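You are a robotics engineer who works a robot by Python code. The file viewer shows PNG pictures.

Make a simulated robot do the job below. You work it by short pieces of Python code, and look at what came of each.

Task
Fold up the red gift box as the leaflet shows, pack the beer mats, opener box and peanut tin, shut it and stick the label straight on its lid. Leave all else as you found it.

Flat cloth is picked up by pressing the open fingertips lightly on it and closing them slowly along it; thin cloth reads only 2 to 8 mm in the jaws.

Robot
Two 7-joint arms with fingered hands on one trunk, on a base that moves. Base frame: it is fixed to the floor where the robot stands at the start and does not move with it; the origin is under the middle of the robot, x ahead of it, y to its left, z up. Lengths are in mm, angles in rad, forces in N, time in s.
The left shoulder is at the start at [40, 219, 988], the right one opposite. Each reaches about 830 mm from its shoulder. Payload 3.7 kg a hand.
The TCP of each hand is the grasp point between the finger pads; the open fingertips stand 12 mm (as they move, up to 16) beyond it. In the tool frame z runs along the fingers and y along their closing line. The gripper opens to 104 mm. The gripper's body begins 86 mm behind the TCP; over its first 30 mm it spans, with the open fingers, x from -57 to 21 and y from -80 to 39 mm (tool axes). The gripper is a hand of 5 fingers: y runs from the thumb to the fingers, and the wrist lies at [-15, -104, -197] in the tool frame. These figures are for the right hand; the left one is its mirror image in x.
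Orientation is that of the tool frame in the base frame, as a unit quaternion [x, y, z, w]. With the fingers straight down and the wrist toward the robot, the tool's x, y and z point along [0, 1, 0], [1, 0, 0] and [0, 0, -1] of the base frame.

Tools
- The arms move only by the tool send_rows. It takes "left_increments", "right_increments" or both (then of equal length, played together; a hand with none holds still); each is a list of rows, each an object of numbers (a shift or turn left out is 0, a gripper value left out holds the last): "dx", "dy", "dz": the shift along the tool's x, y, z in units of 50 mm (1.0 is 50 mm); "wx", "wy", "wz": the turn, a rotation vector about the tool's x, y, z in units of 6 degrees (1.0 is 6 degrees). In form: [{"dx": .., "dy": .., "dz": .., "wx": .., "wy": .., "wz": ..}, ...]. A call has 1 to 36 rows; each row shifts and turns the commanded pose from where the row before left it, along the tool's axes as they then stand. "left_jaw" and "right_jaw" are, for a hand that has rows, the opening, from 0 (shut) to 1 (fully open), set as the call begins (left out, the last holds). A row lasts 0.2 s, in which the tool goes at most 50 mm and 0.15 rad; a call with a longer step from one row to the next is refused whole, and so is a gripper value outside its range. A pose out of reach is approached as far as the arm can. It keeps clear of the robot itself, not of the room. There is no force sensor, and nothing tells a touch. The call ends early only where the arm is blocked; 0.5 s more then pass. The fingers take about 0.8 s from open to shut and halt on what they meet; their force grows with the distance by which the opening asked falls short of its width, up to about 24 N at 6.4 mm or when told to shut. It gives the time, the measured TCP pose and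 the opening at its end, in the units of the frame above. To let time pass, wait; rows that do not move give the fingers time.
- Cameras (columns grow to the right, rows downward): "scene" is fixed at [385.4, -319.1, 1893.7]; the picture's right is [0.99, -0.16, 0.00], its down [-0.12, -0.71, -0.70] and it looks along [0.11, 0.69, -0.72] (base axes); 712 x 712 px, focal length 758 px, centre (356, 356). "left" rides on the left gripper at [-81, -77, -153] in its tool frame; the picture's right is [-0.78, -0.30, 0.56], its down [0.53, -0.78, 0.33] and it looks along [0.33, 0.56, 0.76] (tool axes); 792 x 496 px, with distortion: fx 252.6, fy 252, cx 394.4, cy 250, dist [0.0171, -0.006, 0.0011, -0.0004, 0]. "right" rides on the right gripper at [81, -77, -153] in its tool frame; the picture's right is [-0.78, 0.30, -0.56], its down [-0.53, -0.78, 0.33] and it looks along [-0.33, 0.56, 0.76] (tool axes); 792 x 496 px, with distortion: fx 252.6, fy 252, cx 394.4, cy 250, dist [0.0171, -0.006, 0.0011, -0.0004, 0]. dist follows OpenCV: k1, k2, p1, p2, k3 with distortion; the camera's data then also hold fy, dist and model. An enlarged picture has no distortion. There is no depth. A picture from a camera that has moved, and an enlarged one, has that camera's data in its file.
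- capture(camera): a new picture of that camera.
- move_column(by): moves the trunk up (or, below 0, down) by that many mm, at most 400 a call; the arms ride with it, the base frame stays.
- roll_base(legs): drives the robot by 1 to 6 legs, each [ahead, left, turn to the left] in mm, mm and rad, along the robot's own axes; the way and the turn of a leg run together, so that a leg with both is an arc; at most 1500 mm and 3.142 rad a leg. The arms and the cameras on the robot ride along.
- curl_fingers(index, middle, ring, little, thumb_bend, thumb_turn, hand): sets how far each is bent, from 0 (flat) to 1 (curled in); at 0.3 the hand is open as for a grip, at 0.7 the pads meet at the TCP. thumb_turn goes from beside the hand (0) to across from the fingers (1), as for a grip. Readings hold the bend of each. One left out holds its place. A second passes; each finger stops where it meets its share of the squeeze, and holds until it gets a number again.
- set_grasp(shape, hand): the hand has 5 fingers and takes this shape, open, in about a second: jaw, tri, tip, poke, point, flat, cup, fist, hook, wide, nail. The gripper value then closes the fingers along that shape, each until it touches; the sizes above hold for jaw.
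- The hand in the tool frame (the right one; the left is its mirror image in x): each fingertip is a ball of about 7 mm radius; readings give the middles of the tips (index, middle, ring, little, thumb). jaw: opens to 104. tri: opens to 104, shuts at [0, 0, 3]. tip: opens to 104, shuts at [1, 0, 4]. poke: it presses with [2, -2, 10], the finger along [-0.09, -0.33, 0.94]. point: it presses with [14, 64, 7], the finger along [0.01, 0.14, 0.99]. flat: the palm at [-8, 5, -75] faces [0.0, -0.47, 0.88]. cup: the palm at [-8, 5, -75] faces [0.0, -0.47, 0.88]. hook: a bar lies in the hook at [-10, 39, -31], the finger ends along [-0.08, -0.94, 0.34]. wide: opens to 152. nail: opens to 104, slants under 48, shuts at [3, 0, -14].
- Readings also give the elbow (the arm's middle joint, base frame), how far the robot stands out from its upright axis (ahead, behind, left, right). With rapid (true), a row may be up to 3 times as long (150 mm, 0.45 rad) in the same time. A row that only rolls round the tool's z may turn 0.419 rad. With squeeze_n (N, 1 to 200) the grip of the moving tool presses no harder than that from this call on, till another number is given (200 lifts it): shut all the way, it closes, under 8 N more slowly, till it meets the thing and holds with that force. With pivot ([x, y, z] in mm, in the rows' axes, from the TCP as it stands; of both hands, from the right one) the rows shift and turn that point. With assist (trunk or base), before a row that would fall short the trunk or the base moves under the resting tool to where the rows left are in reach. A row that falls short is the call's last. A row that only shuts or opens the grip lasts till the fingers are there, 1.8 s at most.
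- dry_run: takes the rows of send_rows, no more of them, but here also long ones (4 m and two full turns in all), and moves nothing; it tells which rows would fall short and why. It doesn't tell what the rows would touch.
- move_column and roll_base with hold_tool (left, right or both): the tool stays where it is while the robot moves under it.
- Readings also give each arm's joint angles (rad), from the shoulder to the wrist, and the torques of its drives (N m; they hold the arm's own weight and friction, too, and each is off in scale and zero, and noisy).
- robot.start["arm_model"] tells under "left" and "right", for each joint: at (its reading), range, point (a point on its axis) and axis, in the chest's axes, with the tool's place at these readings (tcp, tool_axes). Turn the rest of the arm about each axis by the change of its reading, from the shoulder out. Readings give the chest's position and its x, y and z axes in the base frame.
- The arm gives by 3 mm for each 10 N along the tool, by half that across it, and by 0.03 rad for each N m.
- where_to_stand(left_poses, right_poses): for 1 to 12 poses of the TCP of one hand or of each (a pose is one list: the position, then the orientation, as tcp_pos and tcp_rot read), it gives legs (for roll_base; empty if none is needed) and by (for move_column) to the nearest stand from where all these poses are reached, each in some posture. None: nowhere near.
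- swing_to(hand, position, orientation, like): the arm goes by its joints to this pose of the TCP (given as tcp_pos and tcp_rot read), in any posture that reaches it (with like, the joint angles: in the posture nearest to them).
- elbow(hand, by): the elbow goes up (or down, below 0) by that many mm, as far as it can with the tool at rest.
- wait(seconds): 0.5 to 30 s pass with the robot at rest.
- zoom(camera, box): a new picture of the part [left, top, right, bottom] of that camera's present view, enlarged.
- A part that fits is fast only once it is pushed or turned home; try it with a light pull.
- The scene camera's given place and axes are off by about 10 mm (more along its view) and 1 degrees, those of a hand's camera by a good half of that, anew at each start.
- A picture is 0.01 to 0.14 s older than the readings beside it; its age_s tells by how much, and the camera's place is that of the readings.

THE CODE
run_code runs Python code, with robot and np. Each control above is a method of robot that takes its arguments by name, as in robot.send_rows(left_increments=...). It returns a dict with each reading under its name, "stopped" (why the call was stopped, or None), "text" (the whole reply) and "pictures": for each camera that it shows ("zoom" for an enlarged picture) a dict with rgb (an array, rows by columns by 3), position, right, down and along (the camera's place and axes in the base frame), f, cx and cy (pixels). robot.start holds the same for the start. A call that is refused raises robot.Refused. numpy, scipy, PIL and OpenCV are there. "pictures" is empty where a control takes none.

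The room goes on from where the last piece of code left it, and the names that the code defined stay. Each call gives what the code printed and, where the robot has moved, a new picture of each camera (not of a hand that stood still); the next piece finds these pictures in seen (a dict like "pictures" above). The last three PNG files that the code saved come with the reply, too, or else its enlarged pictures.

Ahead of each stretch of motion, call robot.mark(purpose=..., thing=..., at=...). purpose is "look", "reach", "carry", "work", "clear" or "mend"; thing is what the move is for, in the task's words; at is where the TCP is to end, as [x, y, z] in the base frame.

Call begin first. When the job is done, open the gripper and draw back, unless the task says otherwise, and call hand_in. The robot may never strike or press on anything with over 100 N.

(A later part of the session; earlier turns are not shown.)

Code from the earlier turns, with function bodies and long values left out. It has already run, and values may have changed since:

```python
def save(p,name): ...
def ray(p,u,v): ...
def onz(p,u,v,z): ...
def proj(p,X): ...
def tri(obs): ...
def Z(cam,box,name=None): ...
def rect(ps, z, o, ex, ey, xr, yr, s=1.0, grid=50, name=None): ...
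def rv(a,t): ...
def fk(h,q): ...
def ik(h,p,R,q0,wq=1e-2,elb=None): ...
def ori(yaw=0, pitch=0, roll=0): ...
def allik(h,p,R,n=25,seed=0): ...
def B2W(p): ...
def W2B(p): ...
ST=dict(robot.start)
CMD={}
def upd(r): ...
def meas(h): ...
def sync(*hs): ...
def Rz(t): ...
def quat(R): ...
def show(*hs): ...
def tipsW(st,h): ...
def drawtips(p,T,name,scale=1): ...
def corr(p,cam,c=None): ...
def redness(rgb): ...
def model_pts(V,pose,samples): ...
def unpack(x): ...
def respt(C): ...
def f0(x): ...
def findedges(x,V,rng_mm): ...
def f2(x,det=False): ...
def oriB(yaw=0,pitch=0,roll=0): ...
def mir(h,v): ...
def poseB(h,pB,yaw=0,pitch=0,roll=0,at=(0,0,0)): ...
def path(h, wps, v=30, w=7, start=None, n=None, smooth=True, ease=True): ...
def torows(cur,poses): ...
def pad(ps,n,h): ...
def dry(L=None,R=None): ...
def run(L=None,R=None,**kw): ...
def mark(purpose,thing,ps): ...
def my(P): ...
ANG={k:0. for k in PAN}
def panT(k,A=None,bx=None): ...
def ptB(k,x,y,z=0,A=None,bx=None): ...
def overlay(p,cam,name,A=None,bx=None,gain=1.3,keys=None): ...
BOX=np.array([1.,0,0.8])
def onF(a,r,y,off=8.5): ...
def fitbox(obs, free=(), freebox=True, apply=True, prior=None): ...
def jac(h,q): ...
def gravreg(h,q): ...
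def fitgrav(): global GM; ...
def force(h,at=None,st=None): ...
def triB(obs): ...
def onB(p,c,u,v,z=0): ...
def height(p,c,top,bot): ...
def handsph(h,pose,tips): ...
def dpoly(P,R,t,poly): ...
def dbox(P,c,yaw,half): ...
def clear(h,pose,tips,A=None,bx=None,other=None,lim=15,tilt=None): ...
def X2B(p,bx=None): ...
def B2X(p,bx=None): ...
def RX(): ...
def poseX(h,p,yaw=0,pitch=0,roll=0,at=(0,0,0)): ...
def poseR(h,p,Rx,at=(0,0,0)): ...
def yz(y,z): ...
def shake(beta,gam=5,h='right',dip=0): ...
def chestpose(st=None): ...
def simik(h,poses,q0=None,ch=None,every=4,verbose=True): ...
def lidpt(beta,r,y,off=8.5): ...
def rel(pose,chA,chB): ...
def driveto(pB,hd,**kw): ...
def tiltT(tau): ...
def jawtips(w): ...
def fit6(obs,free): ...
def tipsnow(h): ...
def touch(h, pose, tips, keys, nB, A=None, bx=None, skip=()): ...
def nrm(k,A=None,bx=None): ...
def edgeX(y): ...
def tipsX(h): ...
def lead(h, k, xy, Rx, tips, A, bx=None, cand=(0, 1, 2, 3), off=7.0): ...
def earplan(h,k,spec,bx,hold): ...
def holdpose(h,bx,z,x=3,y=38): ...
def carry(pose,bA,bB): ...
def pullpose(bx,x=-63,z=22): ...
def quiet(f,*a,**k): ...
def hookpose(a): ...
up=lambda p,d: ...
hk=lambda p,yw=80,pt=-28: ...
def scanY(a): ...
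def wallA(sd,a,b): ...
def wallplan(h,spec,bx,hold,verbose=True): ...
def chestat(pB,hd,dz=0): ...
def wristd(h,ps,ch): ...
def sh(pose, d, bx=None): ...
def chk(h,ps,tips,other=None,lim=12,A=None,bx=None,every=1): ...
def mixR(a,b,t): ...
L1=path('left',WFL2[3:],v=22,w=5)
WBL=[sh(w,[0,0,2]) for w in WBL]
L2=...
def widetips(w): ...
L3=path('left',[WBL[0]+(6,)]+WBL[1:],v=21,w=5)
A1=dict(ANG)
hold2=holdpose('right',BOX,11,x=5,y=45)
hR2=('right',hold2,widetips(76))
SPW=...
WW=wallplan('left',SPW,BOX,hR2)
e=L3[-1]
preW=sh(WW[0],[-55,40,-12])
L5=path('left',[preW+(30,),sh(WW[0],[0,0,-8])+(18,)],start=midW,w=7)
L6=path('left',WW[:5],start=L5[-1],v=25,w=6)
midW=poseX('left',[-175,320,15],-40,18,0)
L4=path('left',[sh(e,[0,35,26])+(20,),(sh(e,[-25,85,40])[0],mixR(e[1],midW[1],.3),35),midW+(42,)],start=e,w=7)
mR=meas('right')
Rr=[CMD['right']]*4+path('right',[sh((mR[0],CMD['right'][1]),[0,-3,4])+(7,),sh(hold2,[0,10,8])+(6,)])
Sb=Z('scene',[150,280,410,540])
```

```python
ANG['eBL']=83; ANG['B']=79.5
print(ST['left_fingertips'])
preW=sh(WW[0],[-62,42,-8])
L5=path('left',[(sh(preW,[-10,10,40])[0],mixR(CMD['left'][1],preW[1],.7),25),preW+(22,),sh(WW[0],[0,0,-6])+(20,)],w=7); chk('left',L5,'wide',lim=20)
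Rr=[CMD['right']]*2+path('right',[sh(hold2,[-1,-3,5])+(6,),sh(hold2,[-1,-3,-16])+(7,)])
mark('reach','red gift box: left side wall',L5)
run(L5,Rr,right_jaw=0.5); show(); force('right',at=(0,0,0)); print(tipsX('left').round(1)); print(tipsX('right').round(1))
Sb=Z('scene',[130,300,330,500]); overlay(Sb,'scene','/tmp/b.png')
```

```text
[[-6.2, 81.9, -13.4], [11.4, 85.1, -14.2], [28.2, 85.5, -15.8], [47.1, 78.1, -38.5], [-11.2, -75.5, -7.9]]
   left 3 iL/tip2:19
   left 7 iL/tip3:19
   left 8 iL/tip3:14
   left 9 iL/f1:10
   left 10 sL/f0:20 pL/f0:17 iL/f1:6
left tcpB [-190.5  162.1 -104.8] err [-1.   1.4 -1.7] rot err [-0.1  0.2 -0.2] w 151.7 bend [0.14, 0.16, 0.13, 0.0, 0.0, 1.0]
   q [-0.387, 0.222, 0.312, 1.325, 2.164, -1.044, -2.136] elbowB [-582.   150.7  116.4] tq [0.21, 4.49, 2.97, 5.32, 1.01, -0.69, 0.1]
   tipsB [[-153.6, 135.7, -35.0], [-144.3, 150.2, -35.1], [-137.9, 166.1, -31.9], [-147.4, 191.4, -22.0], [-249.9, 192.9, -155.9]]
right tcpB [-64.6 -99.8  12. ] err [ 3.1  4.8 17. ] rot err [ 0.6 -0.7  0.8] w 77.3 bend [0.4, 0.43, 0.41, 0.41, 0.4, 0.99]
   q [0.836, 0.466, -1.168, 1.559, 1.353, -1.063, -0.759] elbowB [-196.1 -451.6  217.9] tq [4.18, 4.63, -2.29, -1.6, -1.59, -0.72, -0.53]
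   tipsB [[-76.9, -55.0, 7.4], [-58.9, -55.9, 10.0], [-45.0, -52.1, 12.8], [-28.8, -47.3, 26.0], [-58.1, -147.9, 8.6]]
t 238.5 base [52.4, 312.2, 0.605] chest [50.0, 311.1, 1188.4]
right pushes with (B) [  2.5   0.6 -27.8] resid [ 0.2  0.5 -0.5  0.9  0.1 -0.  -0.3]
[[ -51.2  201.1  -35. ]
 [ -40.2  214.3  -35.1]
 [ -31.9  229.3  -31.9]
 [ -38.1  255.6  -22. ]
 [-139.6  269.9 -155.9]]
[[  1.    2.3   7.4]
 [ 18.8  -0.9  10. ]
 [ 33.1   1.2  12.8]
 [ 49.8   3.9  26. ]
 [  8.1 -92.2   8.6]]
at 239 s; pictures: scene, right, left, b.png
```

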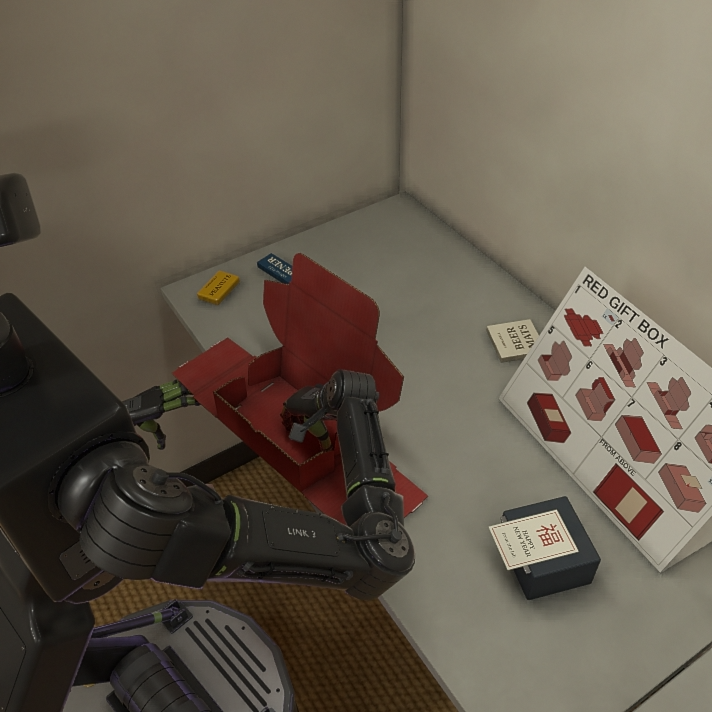

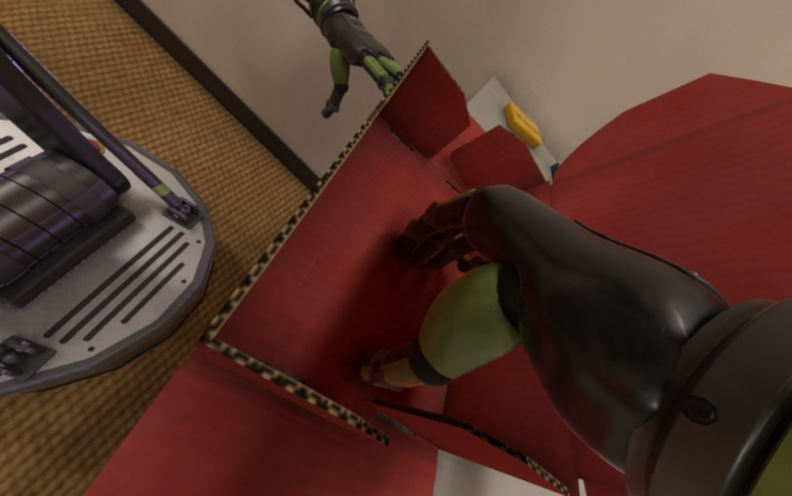

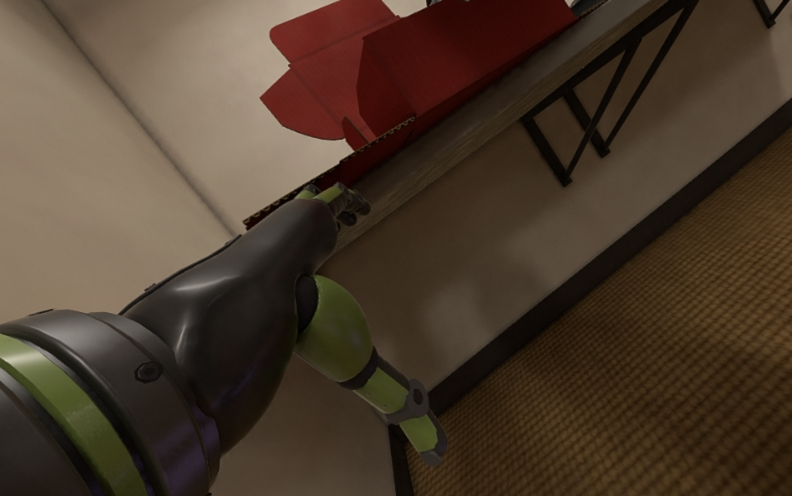

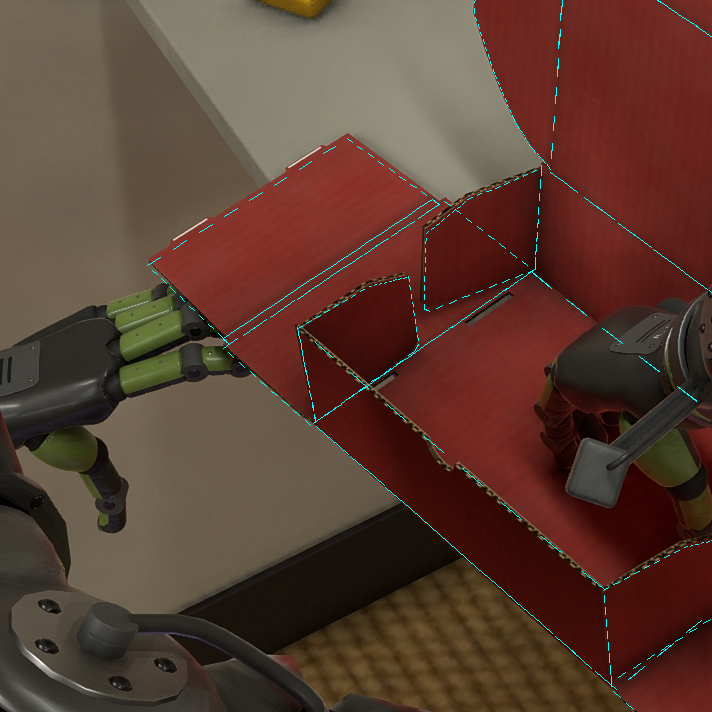

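```python
L6=path('left',[sh(WW[0],[0,6,6])+(12,)]+WW[1:4],v=22,w=6)
mark('work','red gift box: left side wall',L6)
run(L6); show(); force('right',at=(0,0,0)); force('left',at=(-11,83,-14)); print(tipsX('left').round(1))
Sb=Z('scene',[150,280,370,500]); overlay(Sb,'scene','/tmp/b.png',A=wallA('L',75,0))
```

```text
left tcpB [-135.6  162.4   67. ] err [-0.5  1.8 -2.8] rot err [-0.  -0.1  0.1] w 151.8 bend [0.13, 0.16, 0.13, 0.0, 0.0, 1.0]
   q [-0.072, 0.86, -0.021, 1.702, 1.988, -1.162, -1.388] elbowB [-495.5  326.4  200. ] tq [5.96, 8.61, 6.38, 4.56, 1.4, 0.24, 0.13]
   tipsB [[-112.6, 101.8, 121.6], [-98.4, 108.6, 120.4], [-82.8, 115.8, 122.9], [-73.5, 138.1, 138.6], [-169.9, 233.9, 38.8]]
right tcpB [-66.  -97.9  11.7] err [ 1.7  6.7 16.7] rot err [ 0.5 -0.7  0.8] w 76.4 bend [0.41, 0.43, 0.41, 0.41, 0.39, 0.98]
   q [0.836, 0.464, -1.168, 1.557, 1.353, -1.065, -0.757] elbowB [-191.1 -452.7  215.5] tq [5.36, 3.96, -2.76, -1.57, -1.67, -0.6, -0.49]
   tipsB [[-78.2, -54.1, 7.5], [-61.4, -54.5, 9.8], [-46.4, -50.2, 12.4], [-30.1, -45.4, 25.6], [-60.4, -147.0, 8.1]]
t 241.4 base [52.4, 312.1, 0.605] chest [51.0, 311.6, 1189.0]
right pushes with (B) [  2.7   1.2 -27.7] resid [ 1.2  0.1 -1.1  0.9 -0.  -0.  -0.2]
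left pushes with (B) [-0.1  0.3  1. ] resid [-0.8 -0.9  0.7  0.2 -0.1 -0.   0.1]
[[-14.8 162.3 121.6]
 [  0.2 167.3 120.4]
 [ 16.6 172.5 122.9]
 [ 28.5 193.5 138.6]
 [-55.2 300.6  38.8]]
at 241 s; pictures: scene, left, b.png
```

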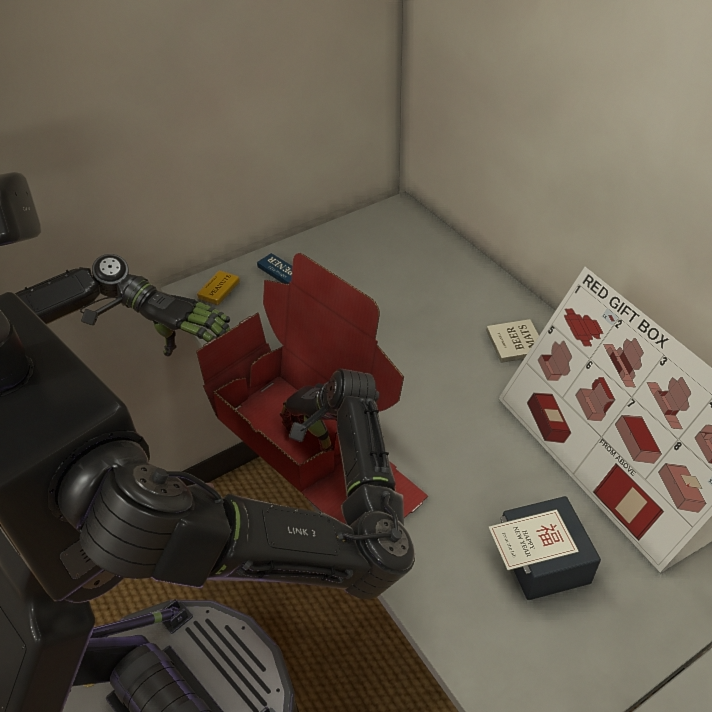

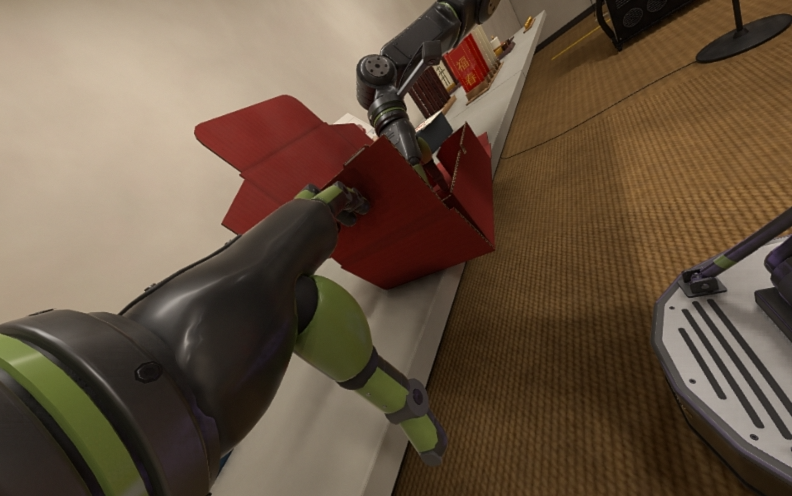

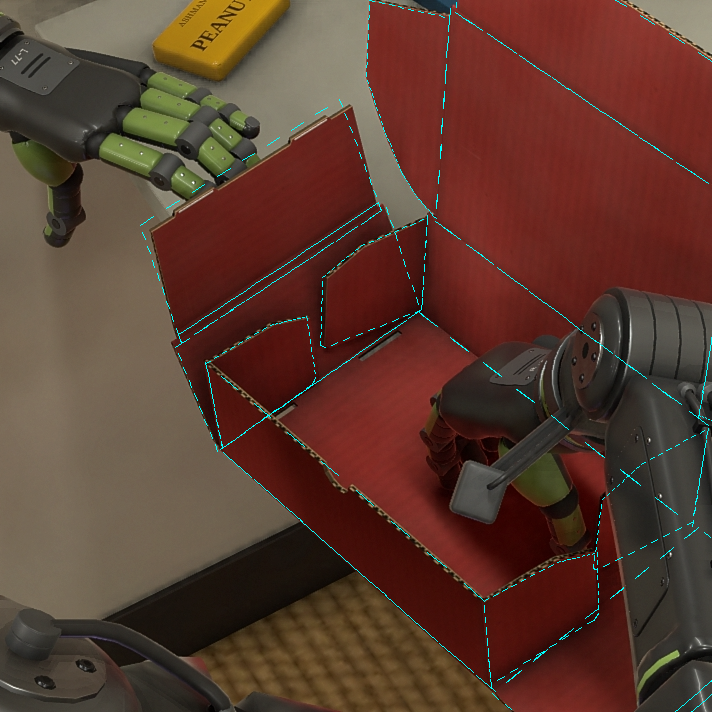

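```python
hR2=('right',meas('right'),ST['right_fingertips'])
WW2=wallplan('left',[(91,0,-3,258,85,27,widetips(108)),(91,22,0,260,90,25,widetips(108)),(91,45,0,261,90,23,widetips(108))],BOX,hR2)
L7=path('left',WW2,v=16,w=5)
mark('work','red gift box: left inner flap',L7)
run(L7,left_jaw=0.71); show(); force('right',at=(0,0,0)); force('left',at=(-11,62,2)); print(tipsX('left').round(1)); print(ST['left_fingertips'])
Sb=Z('scene',[170,280,370,480]); overlay(Sb,'scene','/tmp/b.png',A=wallA('L',91,45))
```

```text
91 0 tip0 on iL at [-15. 258.] s=-1 | iL/tip0:-0 | hold: base/thumb:-2 eBR/thumb:11 table/thumb:-0
91 22 tip1 on iL at [  2. 259.] s=-1 | iL/tip1:-1 | hold: base/thumb:-2 eBR/thumb:11 table/thumb:-0
91 45 tip1 on iL at [  4. 261.] s=-1 | iL/tip1:-0 | hold: base/thumb:-2 eBR/thumb:11 table/thumb:-0
left tcpB [-103.9   78.   105.3] err [-1.9  1.2 -2.2] rot err [-0.3 -0.1 -0.2] w 108.1 bend [0.3, 0.29, 0.28, 0.28, 0.34, 0.97]
   q [0.389, 0.77, -0.375, 1.702, 1.822, -1.351, -1.196] elbowB [-392.2  309.8  201.5] tq [9.0, 5.93, 5.75, 4.26, 1.21, 0.55, 0.04]
   tipsB [[-103.4, 21.3, 128.5], [-86.1, 22.6, 127.3], [-69.8, 25.8, 130.7], [-55.5, 37.1, 146.6], [-110.2, 134.3, 80.3]]
right tcpB [-65.7 -98.2  11.7] err [ 2.   6.4 16.7] rot err [ 0.4 -0.4  0.7] w 76.0 bend [0.41, 0.43, 0.41, 0.41, 0.4, 0.98]
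   q [0.836, 0.464, -1.168, 1.557, 1.353, -1.065, -0.757] elbowB [-191.1 -452.7  215.5] tq [4.39, 4.52, -2.34, -0.99, -1.56, -0.41, -0.58]
   tipsB [[-77.8, -54.4, 7.5], [-60.3, -53.2, 9.5], [-46.0, -50.5, 12.3], [-29.7, -45.8, 25.3], [-60.3, -146.1, 8.2]]
t 243.5 base [52.4, 312.1, 0.605] chest [51.5, 311.5, 1189.4]
right pushes with (B) [  2.9   1.8 -27.8] resid [ 0.2  0.9 -0.7  1.4  0.1  0.  -0.3]
left pushes with (B) [ 0.3 -0.8 -0.4] resid [-1.2 -0.2  0.6  0.3 -0.   0.  -0. ]
[[-15.8  81.4 128.5]
 [  1.6  80.5 127.3]
 [ 18.1  81.6 130.7]
 [ 33.8  91.1 146.6]
 [ -8.4 194.3  80.3]]
[[-6.4, 60.9, 1.0], [11.0, 61.2, 2.4], [27.5, 61.5, -1.2], [43.1, 59.0, -19.5], [0.6, -61.9, 0.6]]
at 244 s; pictures: scene, left, b.png
```

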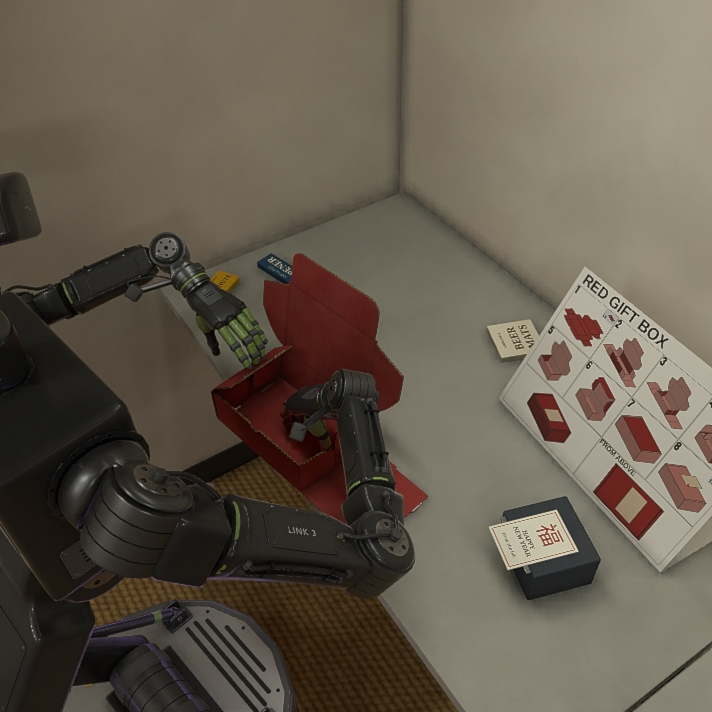

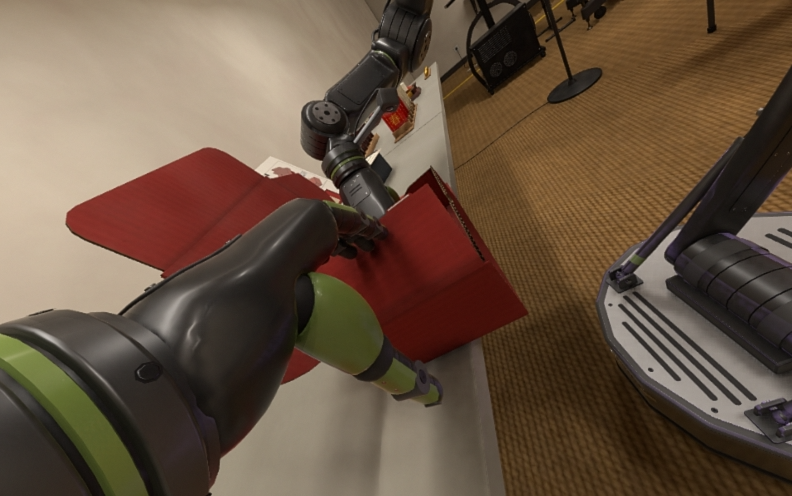

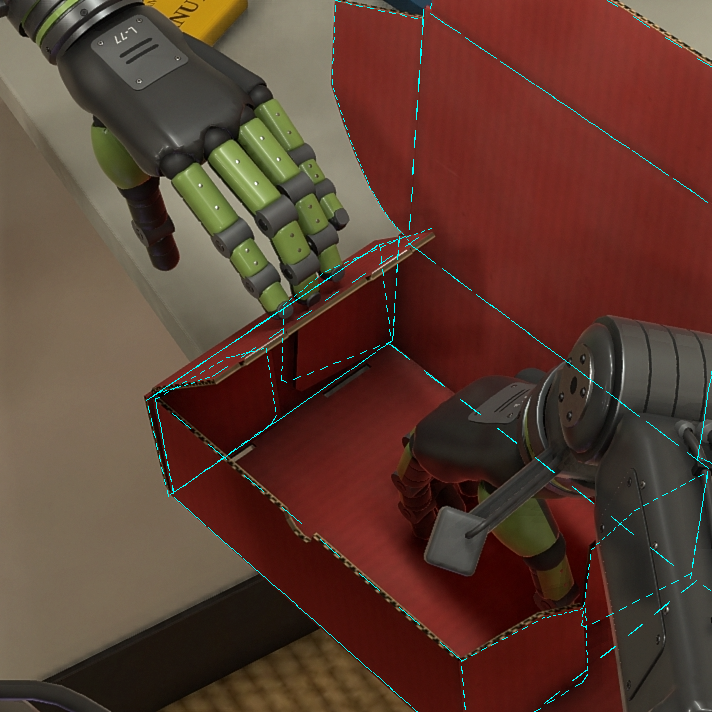

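```python
WW3=wallplan('left',[(91,68,0,261,90,21,widetips(62)),(91,92,0,259,90,18,widetips(62)),(91,114,0,260,90,11,widetips(62))],BOX,hR2)
L8=path('left',WW3,v=13,w=5)
mark('work','red gift box: left inner flap',L8)
run(L8,left_jaw=0.41); show(); force('right',at=(0,0,0)); force('left',at=(-11,38,4)); print(tipsX('left').round(1)); print(ST['left_fingertips'])
Sb=Z('scene',[170,280,370,480]); overlay(Sb,'scene','/tmp/b.png',A=wallA('L',91,114))
```

```text
91 68 tip1 on iL at [  4. 261.] s=-1 | sL/thumb:9 pL/thumb:9 iL/tip1:-0 | hold: base/thumb:-2 eBR/thumb:11 table/thumb:-0
91 92 tip1 on iL at [  5. 259.] s=-1 | eFL/thumb:3 sL/thumb:3 pL/thumb:5 iL/tip1:-0 | hold: base/thumb:-2 eBR/thumb:11 table/thumb:-0
91 114 thumb on iL at [ -6. 197.] s=-43 | sL/thumb:1 pL/thumb:-0 iL/thumb:-0 | hold: base/thumb:-2 eBR/thumb:11 table/thumb:-0
left tcpB [-93.   18.4  97.5] err [ 0.7 -0.3 -0.8] rot err [0.  0.  0.1] w 67.7 bend [0.46, 0.46, 0.46, 0.46, 0.42, 1.0]
   q [0.541, 0.67, -0.578, 1.81, 1.518, -1.34, -0.899] elbowB [-348.5  286.5  199.5] tq [9.89, 3.47, 4.92, 3.42, 0.74, 0.4, 0.09]
   tipsB [[-94.5, -19.7, 100.7], [-77.3, -17.4, 100.9], [-60.0, -16.0, 105.5], [-46.1, -13.7, 117.2], [-97.5, 61.1, 86.4]]
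right tcpB [-65.5 -97.9  11.6] err [ 2.2  6.7 16.6] rot err [ 0.5 -0.6  0.7] w 75.2 bend [0.41, 0.43, 0.41, 0.41, 0.4, 0.98]
   q [0.838, 0.463, -1.169, 1.559, 1.349, -1.065, -0.754] elbowB [-191.1 -452.7  215.5] tq [4.05, 5.53, -1.66, -1.74, -1.52, -0.67, -0.61]
   tipsB [[-77.7, -54.1, 7.5], [-61.4, -54.2, 9.7], [-45.8, -50.3, 12.3], [-29.6, -45.5, 25.4], [-60.3, -146.9, 7.8]]
t 245.6 base [52.5, 312.1, 0.605] chest [51.6, 310.1, 1190.0]
right pushes with (B) [  3.   -0.1 -27.1] resid [-0.4  1.  -0.2  0.9  0.2  0.1 -0.3]
left pushes with (B) [-0.4 -0.3 -2.5] resid [-0.5 -0.5  0.5 -0.1 -0.  -0.   0. ]
[[-12.   39.5 100.7]
 [  5.3  39.7 100.9]
 [ 22.6  38.9 105.5]
 [ 36.8  39.4 117.2]
 [ -4.9 120.1  86.4]]
[[-6.3, 37.6, 4.0], [11.0, 37.5, 3.8], [28.3, 39.2, -0.6], [42.4, 40.9, -12.2], [0.9, -44.2, 2.8]]
at 246 s; pictures: scene, left, b.png
```

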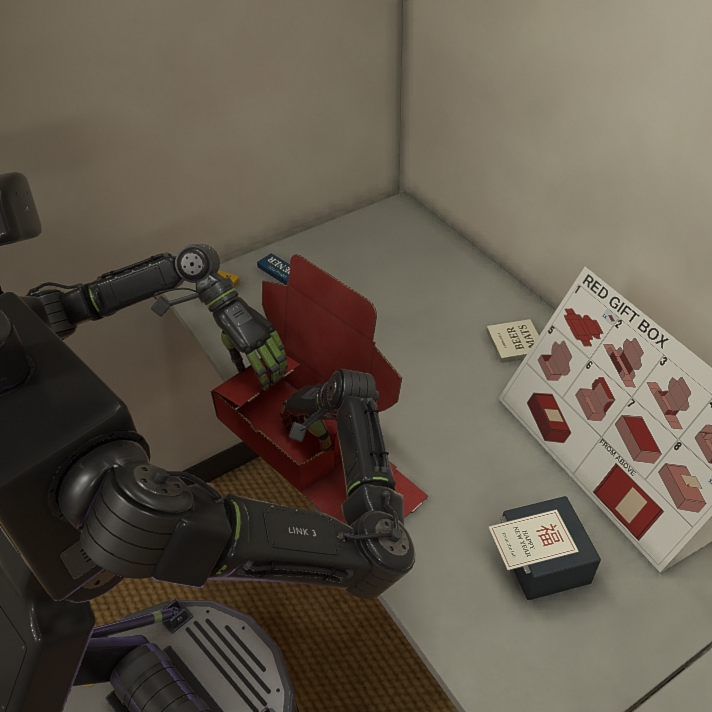

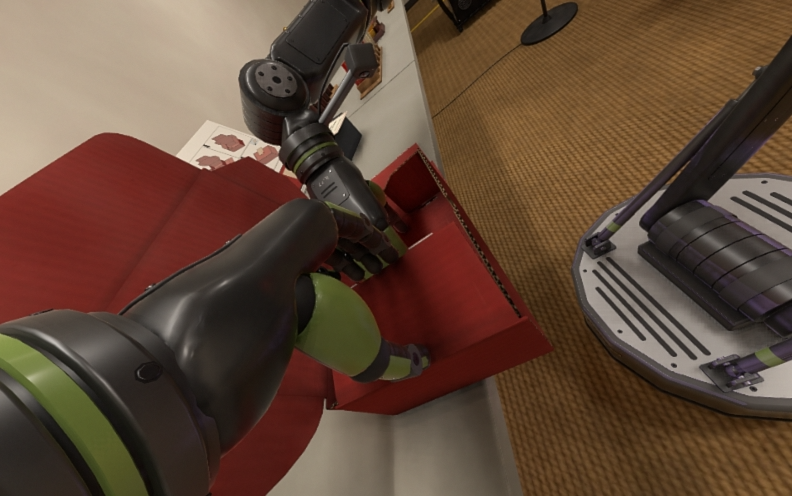

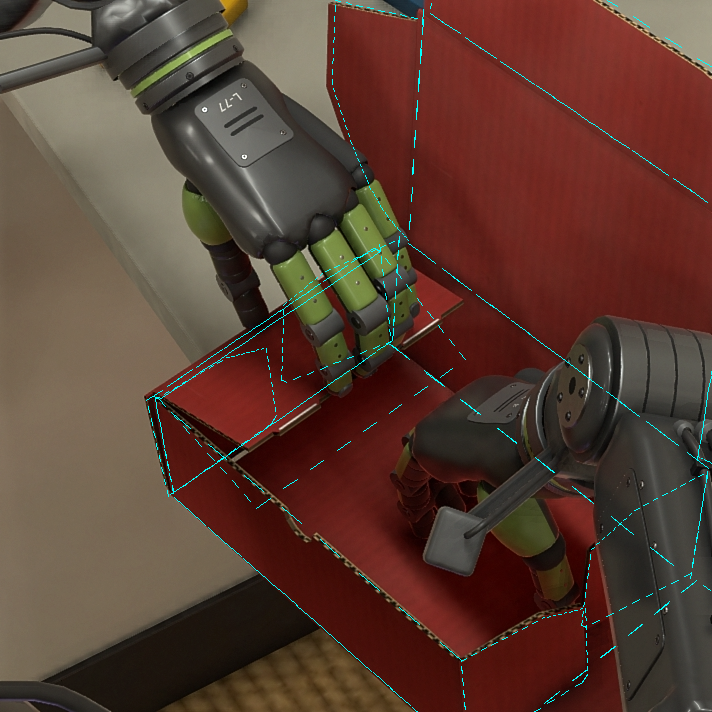

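```python
def flappose(h,b,lev,pt,w,a=91,x=0,bx=None):
    sg=1 if h=='left' else -1; sd='L' if sg>0 else 'R'
    return lead(h,'i'+sd,(x,sg*(203+lev)),ori(-sg*90,pt),widetips(w),wallA(sd,a,b),bx)
def tipsat(h,pose,tips): return np.array([B2X(W2B(pose[0]+pose[1]@mir(h,t))) for t in tips]).round(1)
for b,lev,pt in [(85,54,14),(100,53,14),(115,55,11),(130,58,6)]:
    p=flappose('left',b,lev,pt,62); print(b,B2X(W2B(p[0])).round(1),tipsat('left',p,widetips(62))[[1,4]].tolist(),clear('left',p,widetips(62),wallA('L',91,b),other=hR2,lim=14))
```

```text
85 [-6.5 98.  88.1] [[4.5, 59.6, 93.3], [-6.5, 135.3, 76.5]] eFL/thumb:12 sL/thumb:8 pL/thumb:8 iL/tip1:-1
100 [-6.4 97.2 73.4] [[4.6, 58.8, 78.5], [-6.4, 134.5, 61.7]] eFL/thumb:6 eBL/thumb:13 sL/thumb:7 pL/thumb:9 iL/tip1:-1
115 [-6.4 97.6 59.8] [[4.6, 59.0, 62.9], [-6.4, 135.4, 50.1]] eFL/thumb:7 eBL/thumb:12 sL/thumb:7 pL/thumb:10 iL/tip1:-1
130 [ -6.6 101.4  47.1] [[4.4, 62.7, 46.9], [-6.6, 140.0, 40.7]] eFL/thumb:11 eBL/thumb:13 sL/thumb:11 pL/thumb:12 iL/tip1:-0
at 246 s; pictures: none, as the robot has not moved
```

```python
WW3=[flappose('left',b,lev,pt,62) for b,lev,pt in [(82,55,12),(100,56,12),(119,60,10)]]
L8=path('left',WW3,v=11,w=5)
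mark('work','red gift box: left inner flap',L8)
run(L8); show(); force('right',at=(0,0,0)); force('left',at=(-11,38,4)); print(tipsX('left').round(1)); print(ST['left_fingertips'])
Sb=Z('scene',[170,280,370,480]); overlay(Sb,'scene','/tmp/b.png',A=wallA('L',91,119))
```

```text
STOPPED: stopped in row 6 (left hand): the arm was blocked; the commanded pose is now the measured one
time: 247.4
left_tcp_pos: [321.6, 657.5, 877.4]
left_tcp_rot: [0.949, 0.306, 0.031, 0.076]
left_width: 60.5
left_shape: wide
left_bend: [0.47, 0.48, 0.51, 0.52, 0.46, 0.99]
left_fingertips: [[-6.3, 36.9, 4.2], [10.6, 36.3, 4.2], [28.0, 31.6, -0.5], [42.9, 33.4, -11.6], [-1.8, -39.5, 3.0]]
left_joint angles: [0.543, 0.702, -0.564, 1.805, 1.524, -1.356, -0.925]
left_joint torques: [7.99, 4.42, 4.45, 2.65, 0.32, 0.48, -0.04]
left_elbow: [-32.3, 759.1, 983.0]
right_tcp_pos: [413.4, 551.2, 794.5]
right_tcp_rot: [-0.309, 0.951, 0.006, 0.004]
right_width: 76.3
right_shape: wide
right_bend: [0.41, 0.4
left tcpB [-88.7  38.9  95.3] err [0. 0. 0.] rot err [0. 0. 0.] w 60.5 bend [0.47, 0.48, 0.51, 0.52, 0.46, 0.99]
   q [0.543, 0.702, -0.564, 1.805, 1.524, -1.356, -0.925] elbowB [-351.   297.2  200.9] tq [7.99, 4.42, 4.45, 2.65, 0.32, 0.48, -0.04]
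   tipsB [[-90.3, 1.3, 97.1], [-73.6, 4.0, 97.2], [-57.1, 11.6, 101.3], [-42.4, 13.5, 112.7], [-95.2, 76.8, 85.9]]
right tcpB [-58.8 -98.4  12.4] err [ 8.9  6.2 17.4] rot err [ 0.6 -0.6  0.3] w 76.3 bend [0.41, 0.42, 0.41, 0.41, 0.39, 0.98]
   q [0.84, 0.463, -1.164, 1.562, 1.346, -1.065, -0.745] elbowB [-190.4 -451.6  212.9] tq [11.3, 1.58, 4.08, 2.43, -0.3, 0.5, -0.35]
   tipsB [[-70.9, -55.8, 8.9], [-53.6, -53.6, 9.1], [-38.8, -50.9, 13.2], [-22.5, -46.2, 26.3], [-54.6, -145.4, 8.9]]
t 247.4 base [52.7, 312.2, 0.605] chest [56.1, 315.1, 1188.8]
right pushes with (B) [ 2.5  0.2 -8.7] resid [-0.1 -0.1 -0.1  0.8 -0.  -0.1 -0.2]
left pushes with (B) [ 1.1 -1.1 -6. ] resid [-1.4  0.1  0.7  0.   0.1  0.1 -0.1]
[[ -5.2  59.8  97.1]
 [ 11.7  60.5  97.2]
 [ 29.   65.9 101.3]
 [ 43.8  66.  112.7]
 [ -0.7 135.4  85.9]]
[[-6.3, 36.9, 4.2], [10.6, 36.3, 4.2], [28.0, 31.6, -0.5], [42.9, 33.4, -11.6], [-1.8, -39.5, 3.0]]
at 247 s; pictures: scene, right, left, b.png
```

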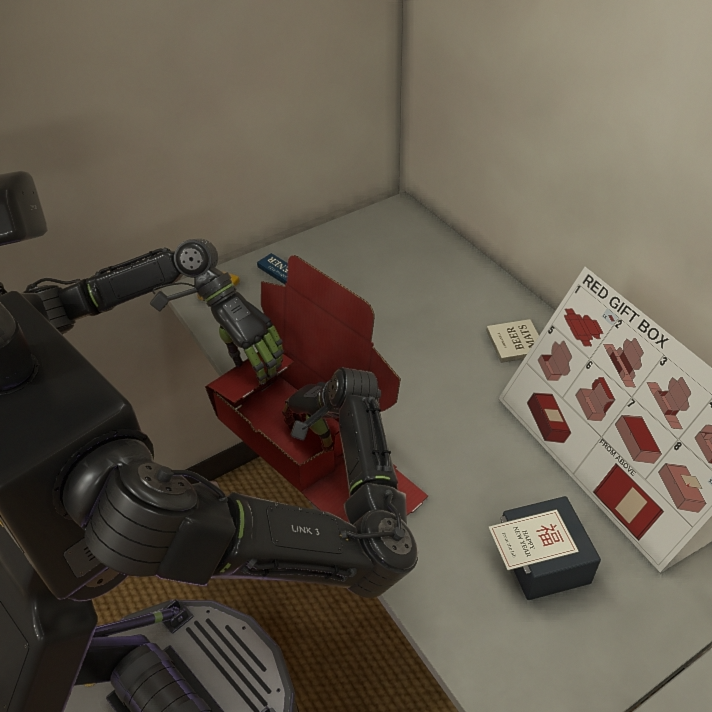

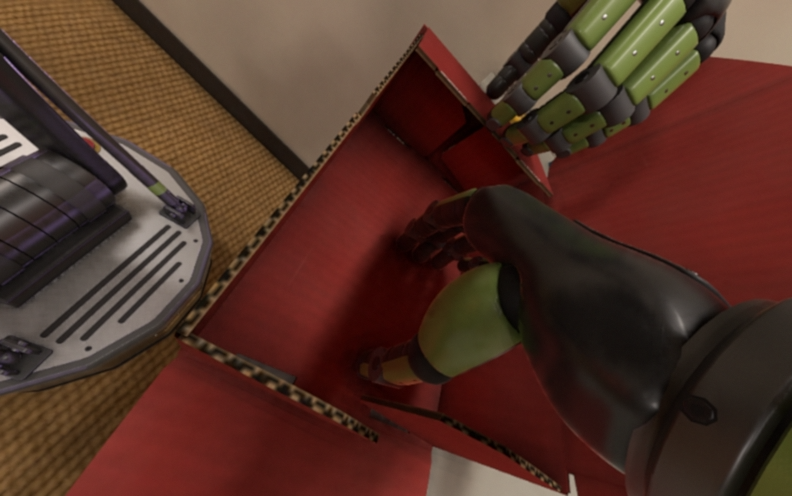

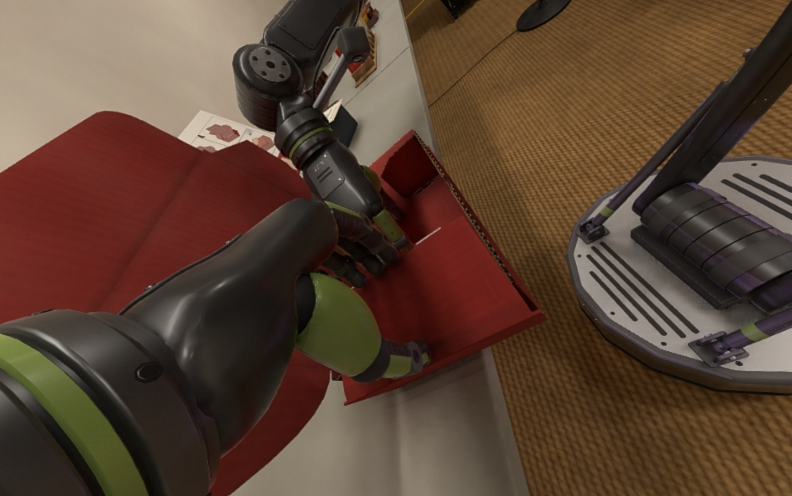

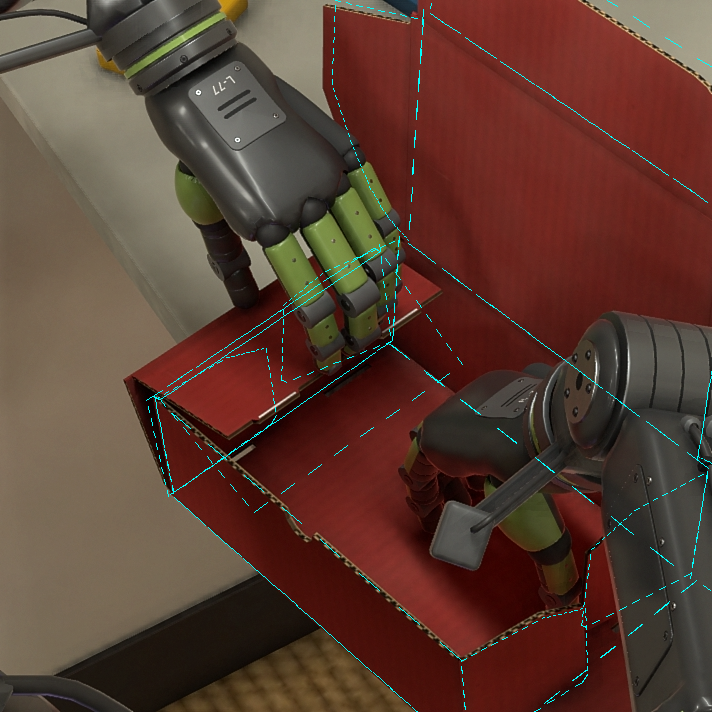

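```python
ANG.update(wallA('L',78,92))
Lc=seen['left']; Rc=seen['right']
fitbox([(Sb,'scene','iL',(-70.5,277.6),(229,437)),(Sb,'scene','iL',(70.5,277.6),(441,290)),(Sb,'scene','sL',(-77.7,197),(124,379)),(Sb,'scene','F',(-153,-116.5),(461,658)),(Sb,'scene','F',(-76,116.5),(170,494)),(Sb,'scene','dL',(272,176.2),(324,5))],free=['sL','pL','iL','B'],prior=0.02)
print([B2X(ptB('iL',0,y)).round(1) for y in (203,277.6)],B2X(ptB('sL',0,197)).round(1))
overlay(Sb,'scene','/tmp/a.png'); Zl=Z('left',[300,200,560,420]); overlay(Zl,'left','/tmp/b.png',keys=['sL','pL','iL','F'],gain=1.8)
```

```text
box [-77.7 -55.5   7. ] {'sL': np.float64(76.9), 'pL': np.float64(79.5), 'iL': np.float64(14.0), 'B': np.float64(81.5)} res [-1.   0.2 -0.1  0.2  0.2  1.2 -0.8 -0.7  2.2  0.  -0.4 -0.8]
[array([ -0. , 131.6,  78.8]), array([-0. , 58.1, 91.2])] [ -0.  137.1  76.4]
at 247 s; pictures: a.png, b.png
```

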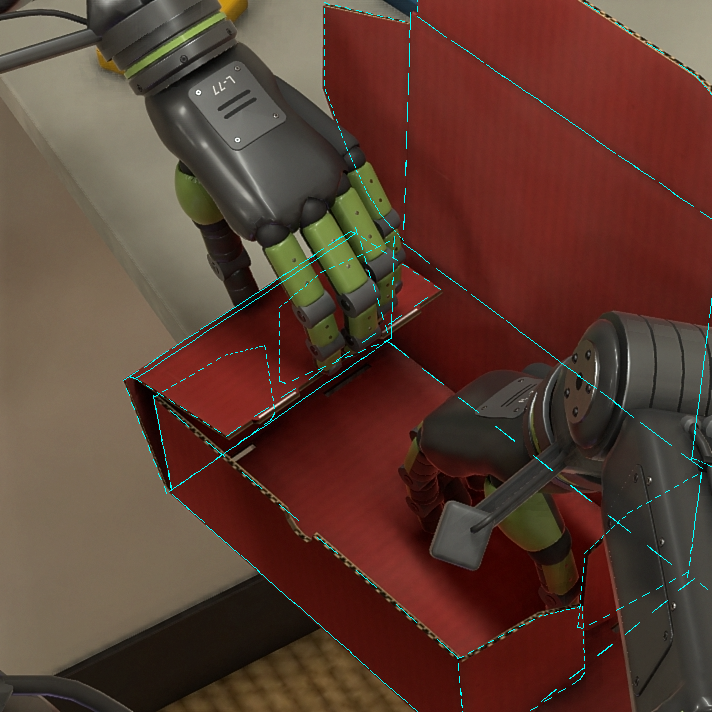

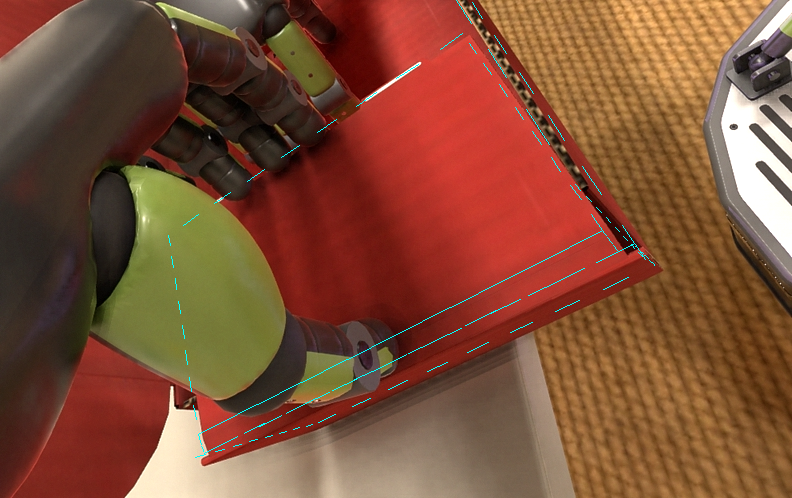

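```python
robot.mark(purpose='mend',thing='red gift box: left inner flap',at=[round(float(a),1) for a in CMD['left'][0]])
upd(robot.curl_fingers(index=0.58,middle=0.58,ring=0.59,little=0.58,hand='left')); show('left'); print(tipsX('left').round(1)); print(ST['left_fingertips']); force('left',at=(0,0,0))
Sb=Z('scene',[170,280,370,480]); overlay(Sb,'scene','/tmp/a.png')
```

```text
left tcpB [-91.1  38.7  95.1] err [-2.4 -0.2 -0.2] rot err [-0.6 -0.2 -0.1] w 55.1 bend [0.54, 0.52, 0.59, 0.57, 0.47, 1.0]
   q [0.532, 0.703, -0.557, 1.801, 1.534, -1.346, -0.939] elbowB [-357.7  297.4  201. ] tq [8.28, 4.4, 3.88, 1.91, 0.0, 0.02, -0.06]
   tipsB [[-92.9, 11.0, 95.4], [-76.5, 10.0, 95.2], [-60.4, 21.0, 98.1], [-46.7, 20.2, 111.5], [-94.4, 79.2, 85.2]]
t 248.4 base [52.4, 312.1, 0.605] chest [53.4, 312.9, 1189.3]
[[ -7.   67.9  95.4]
 [  9.2  64.9  95.2]
 [ 26.5  73.9  98.1]
 [ 39.9  71.4 111.5]
 [ -0.2 135.7  85.2]]
[[-5.3, 26.9, 4.4], [10.9, 29.8, 5.4], [28.3, 21.5, 1.2], [41.9, 26.3, -11.3], [1.6, -41.7, 2.7]]
left pushes with (B) [ 0.2  0.7 -7.9] resid [-0.2 -0.8  0.5 -0.2 -0.  -0.1 -0. ]
at 248 s; pictures: scene, left, a.png
```

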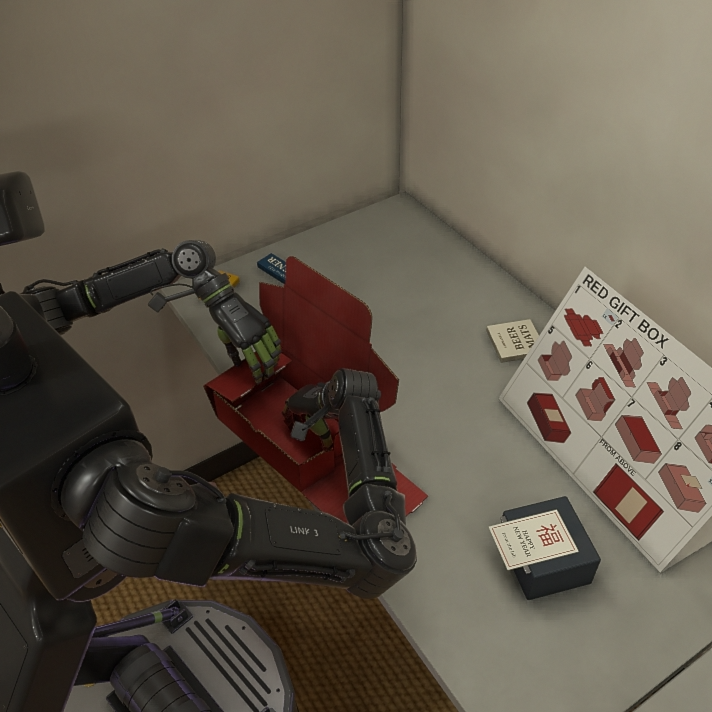

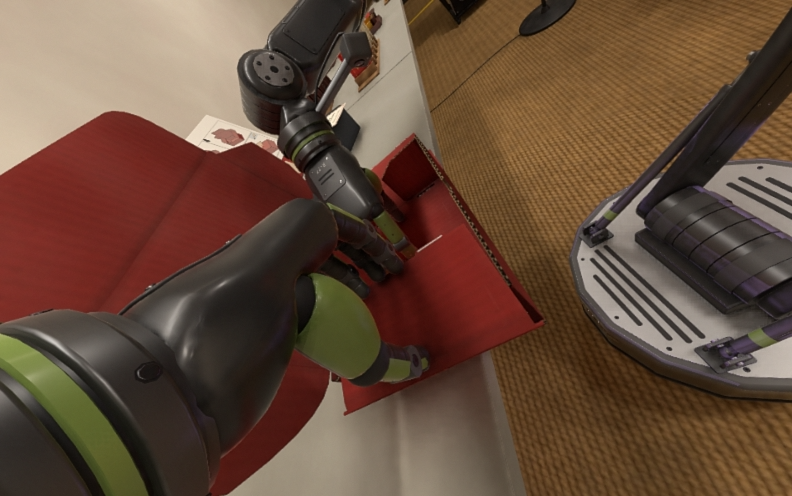

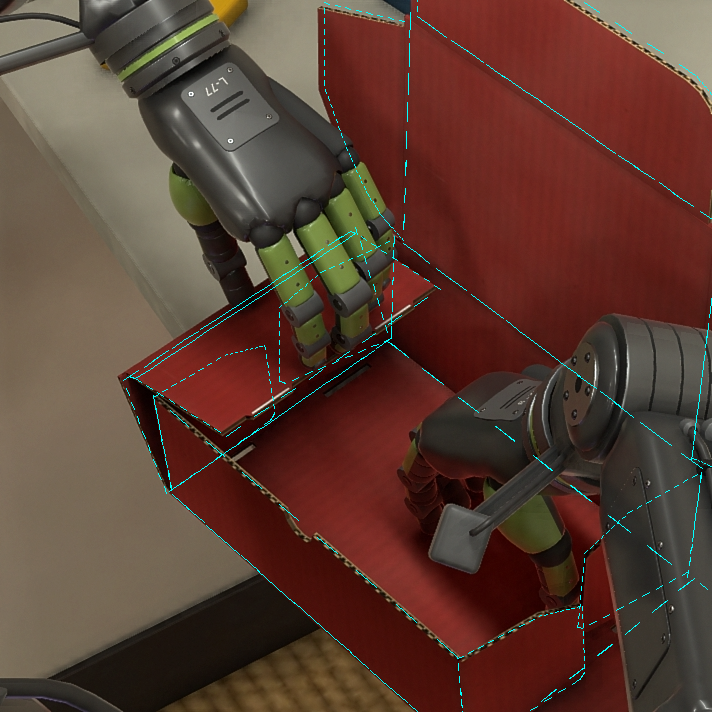

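```python
def pivot(h,pose,at,axisX,deg,d=(0,0,0)):
    p,R=pose; c=p+R@np.array(at,float); Q=rv(RX()@np.array(axisX,float),np.radians(deg)); return (c+Q@(p-c)+RX()@np.array(d,float),Q@R)
p1=pivot('left',CMD['left'],(3,28,4),(1,0,0),6,(0,0,0))
print(tipsat('left',p1,[mir('left',t) for t in ST['left_fingertips']]))
L=path('left',[p1],n=2)
run(L); upd(robot.curl_fingers(thumb_bend=0.12,hand='left'))
show('left'); print(tipsX('left').round(1)); print(ST['left_fingertips']); force('left',at=(0,0,0))
Sb=Z('scene',[170,280,370,480]); overlay(Sb,'scene','/tmp/a.png')
```

```text
[[ -4.6  67.8  95.4]
 [ 11.6  64.9  94.8]
 [ 28.9  73.5  98.7]
 [ 42.4  69.5 111.6]
 [  2.1 136.4  93.1]]
left tcpB [-91.3  37.4  97.2] err [-2.7 -1.4 -1.1] rot err [-1.  -0.5 -0. ] w 78.7 bend [0.56, 0.54, 0.59, 0.57, 0.25, 1.0]
   q [0.586, 0.693, -0.611, 1.833, 1.45, -1.389, -0.852] elbowB [-343.3  295.6  208. ] tq [9.57, 5.98, 5.47, 2.16, -0.25, -0.28, 0.01]
   tipsB [[-94.7, 12.3, 94.3], [-77.0, 12.1, 94.1], [-60.6, 19.5, 98.2], [-46.5, 17.4, 112.1], [-95.0, 106.4, 94.9]]
t 250.2 base [52.4, 312.1, 0.605] chest [53.7, 312.9, 1189.3]
[[ -8.6  69.3  94.3]
 [  8.9  67.   94.1]
 [ 26.1  72.4  98.2]
 [ 39.9  68.6 112.1]
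 [  2.5 162.8  94.9]]
[[-6.5, 24.2, 4.7], [11.0, 26.5, 5.4], [28.3, 21.5, 1.2], [42.3, 26.4, -12.1], [4.9, -68.9, -2.9]]
left pushes with (B) [-0.9  5.4 -3.9] resid [-0.5 -0.6  0.5  0.2 -0.1 -0.   0. ]
at 250 s; pictures: scene, left, a.png
```

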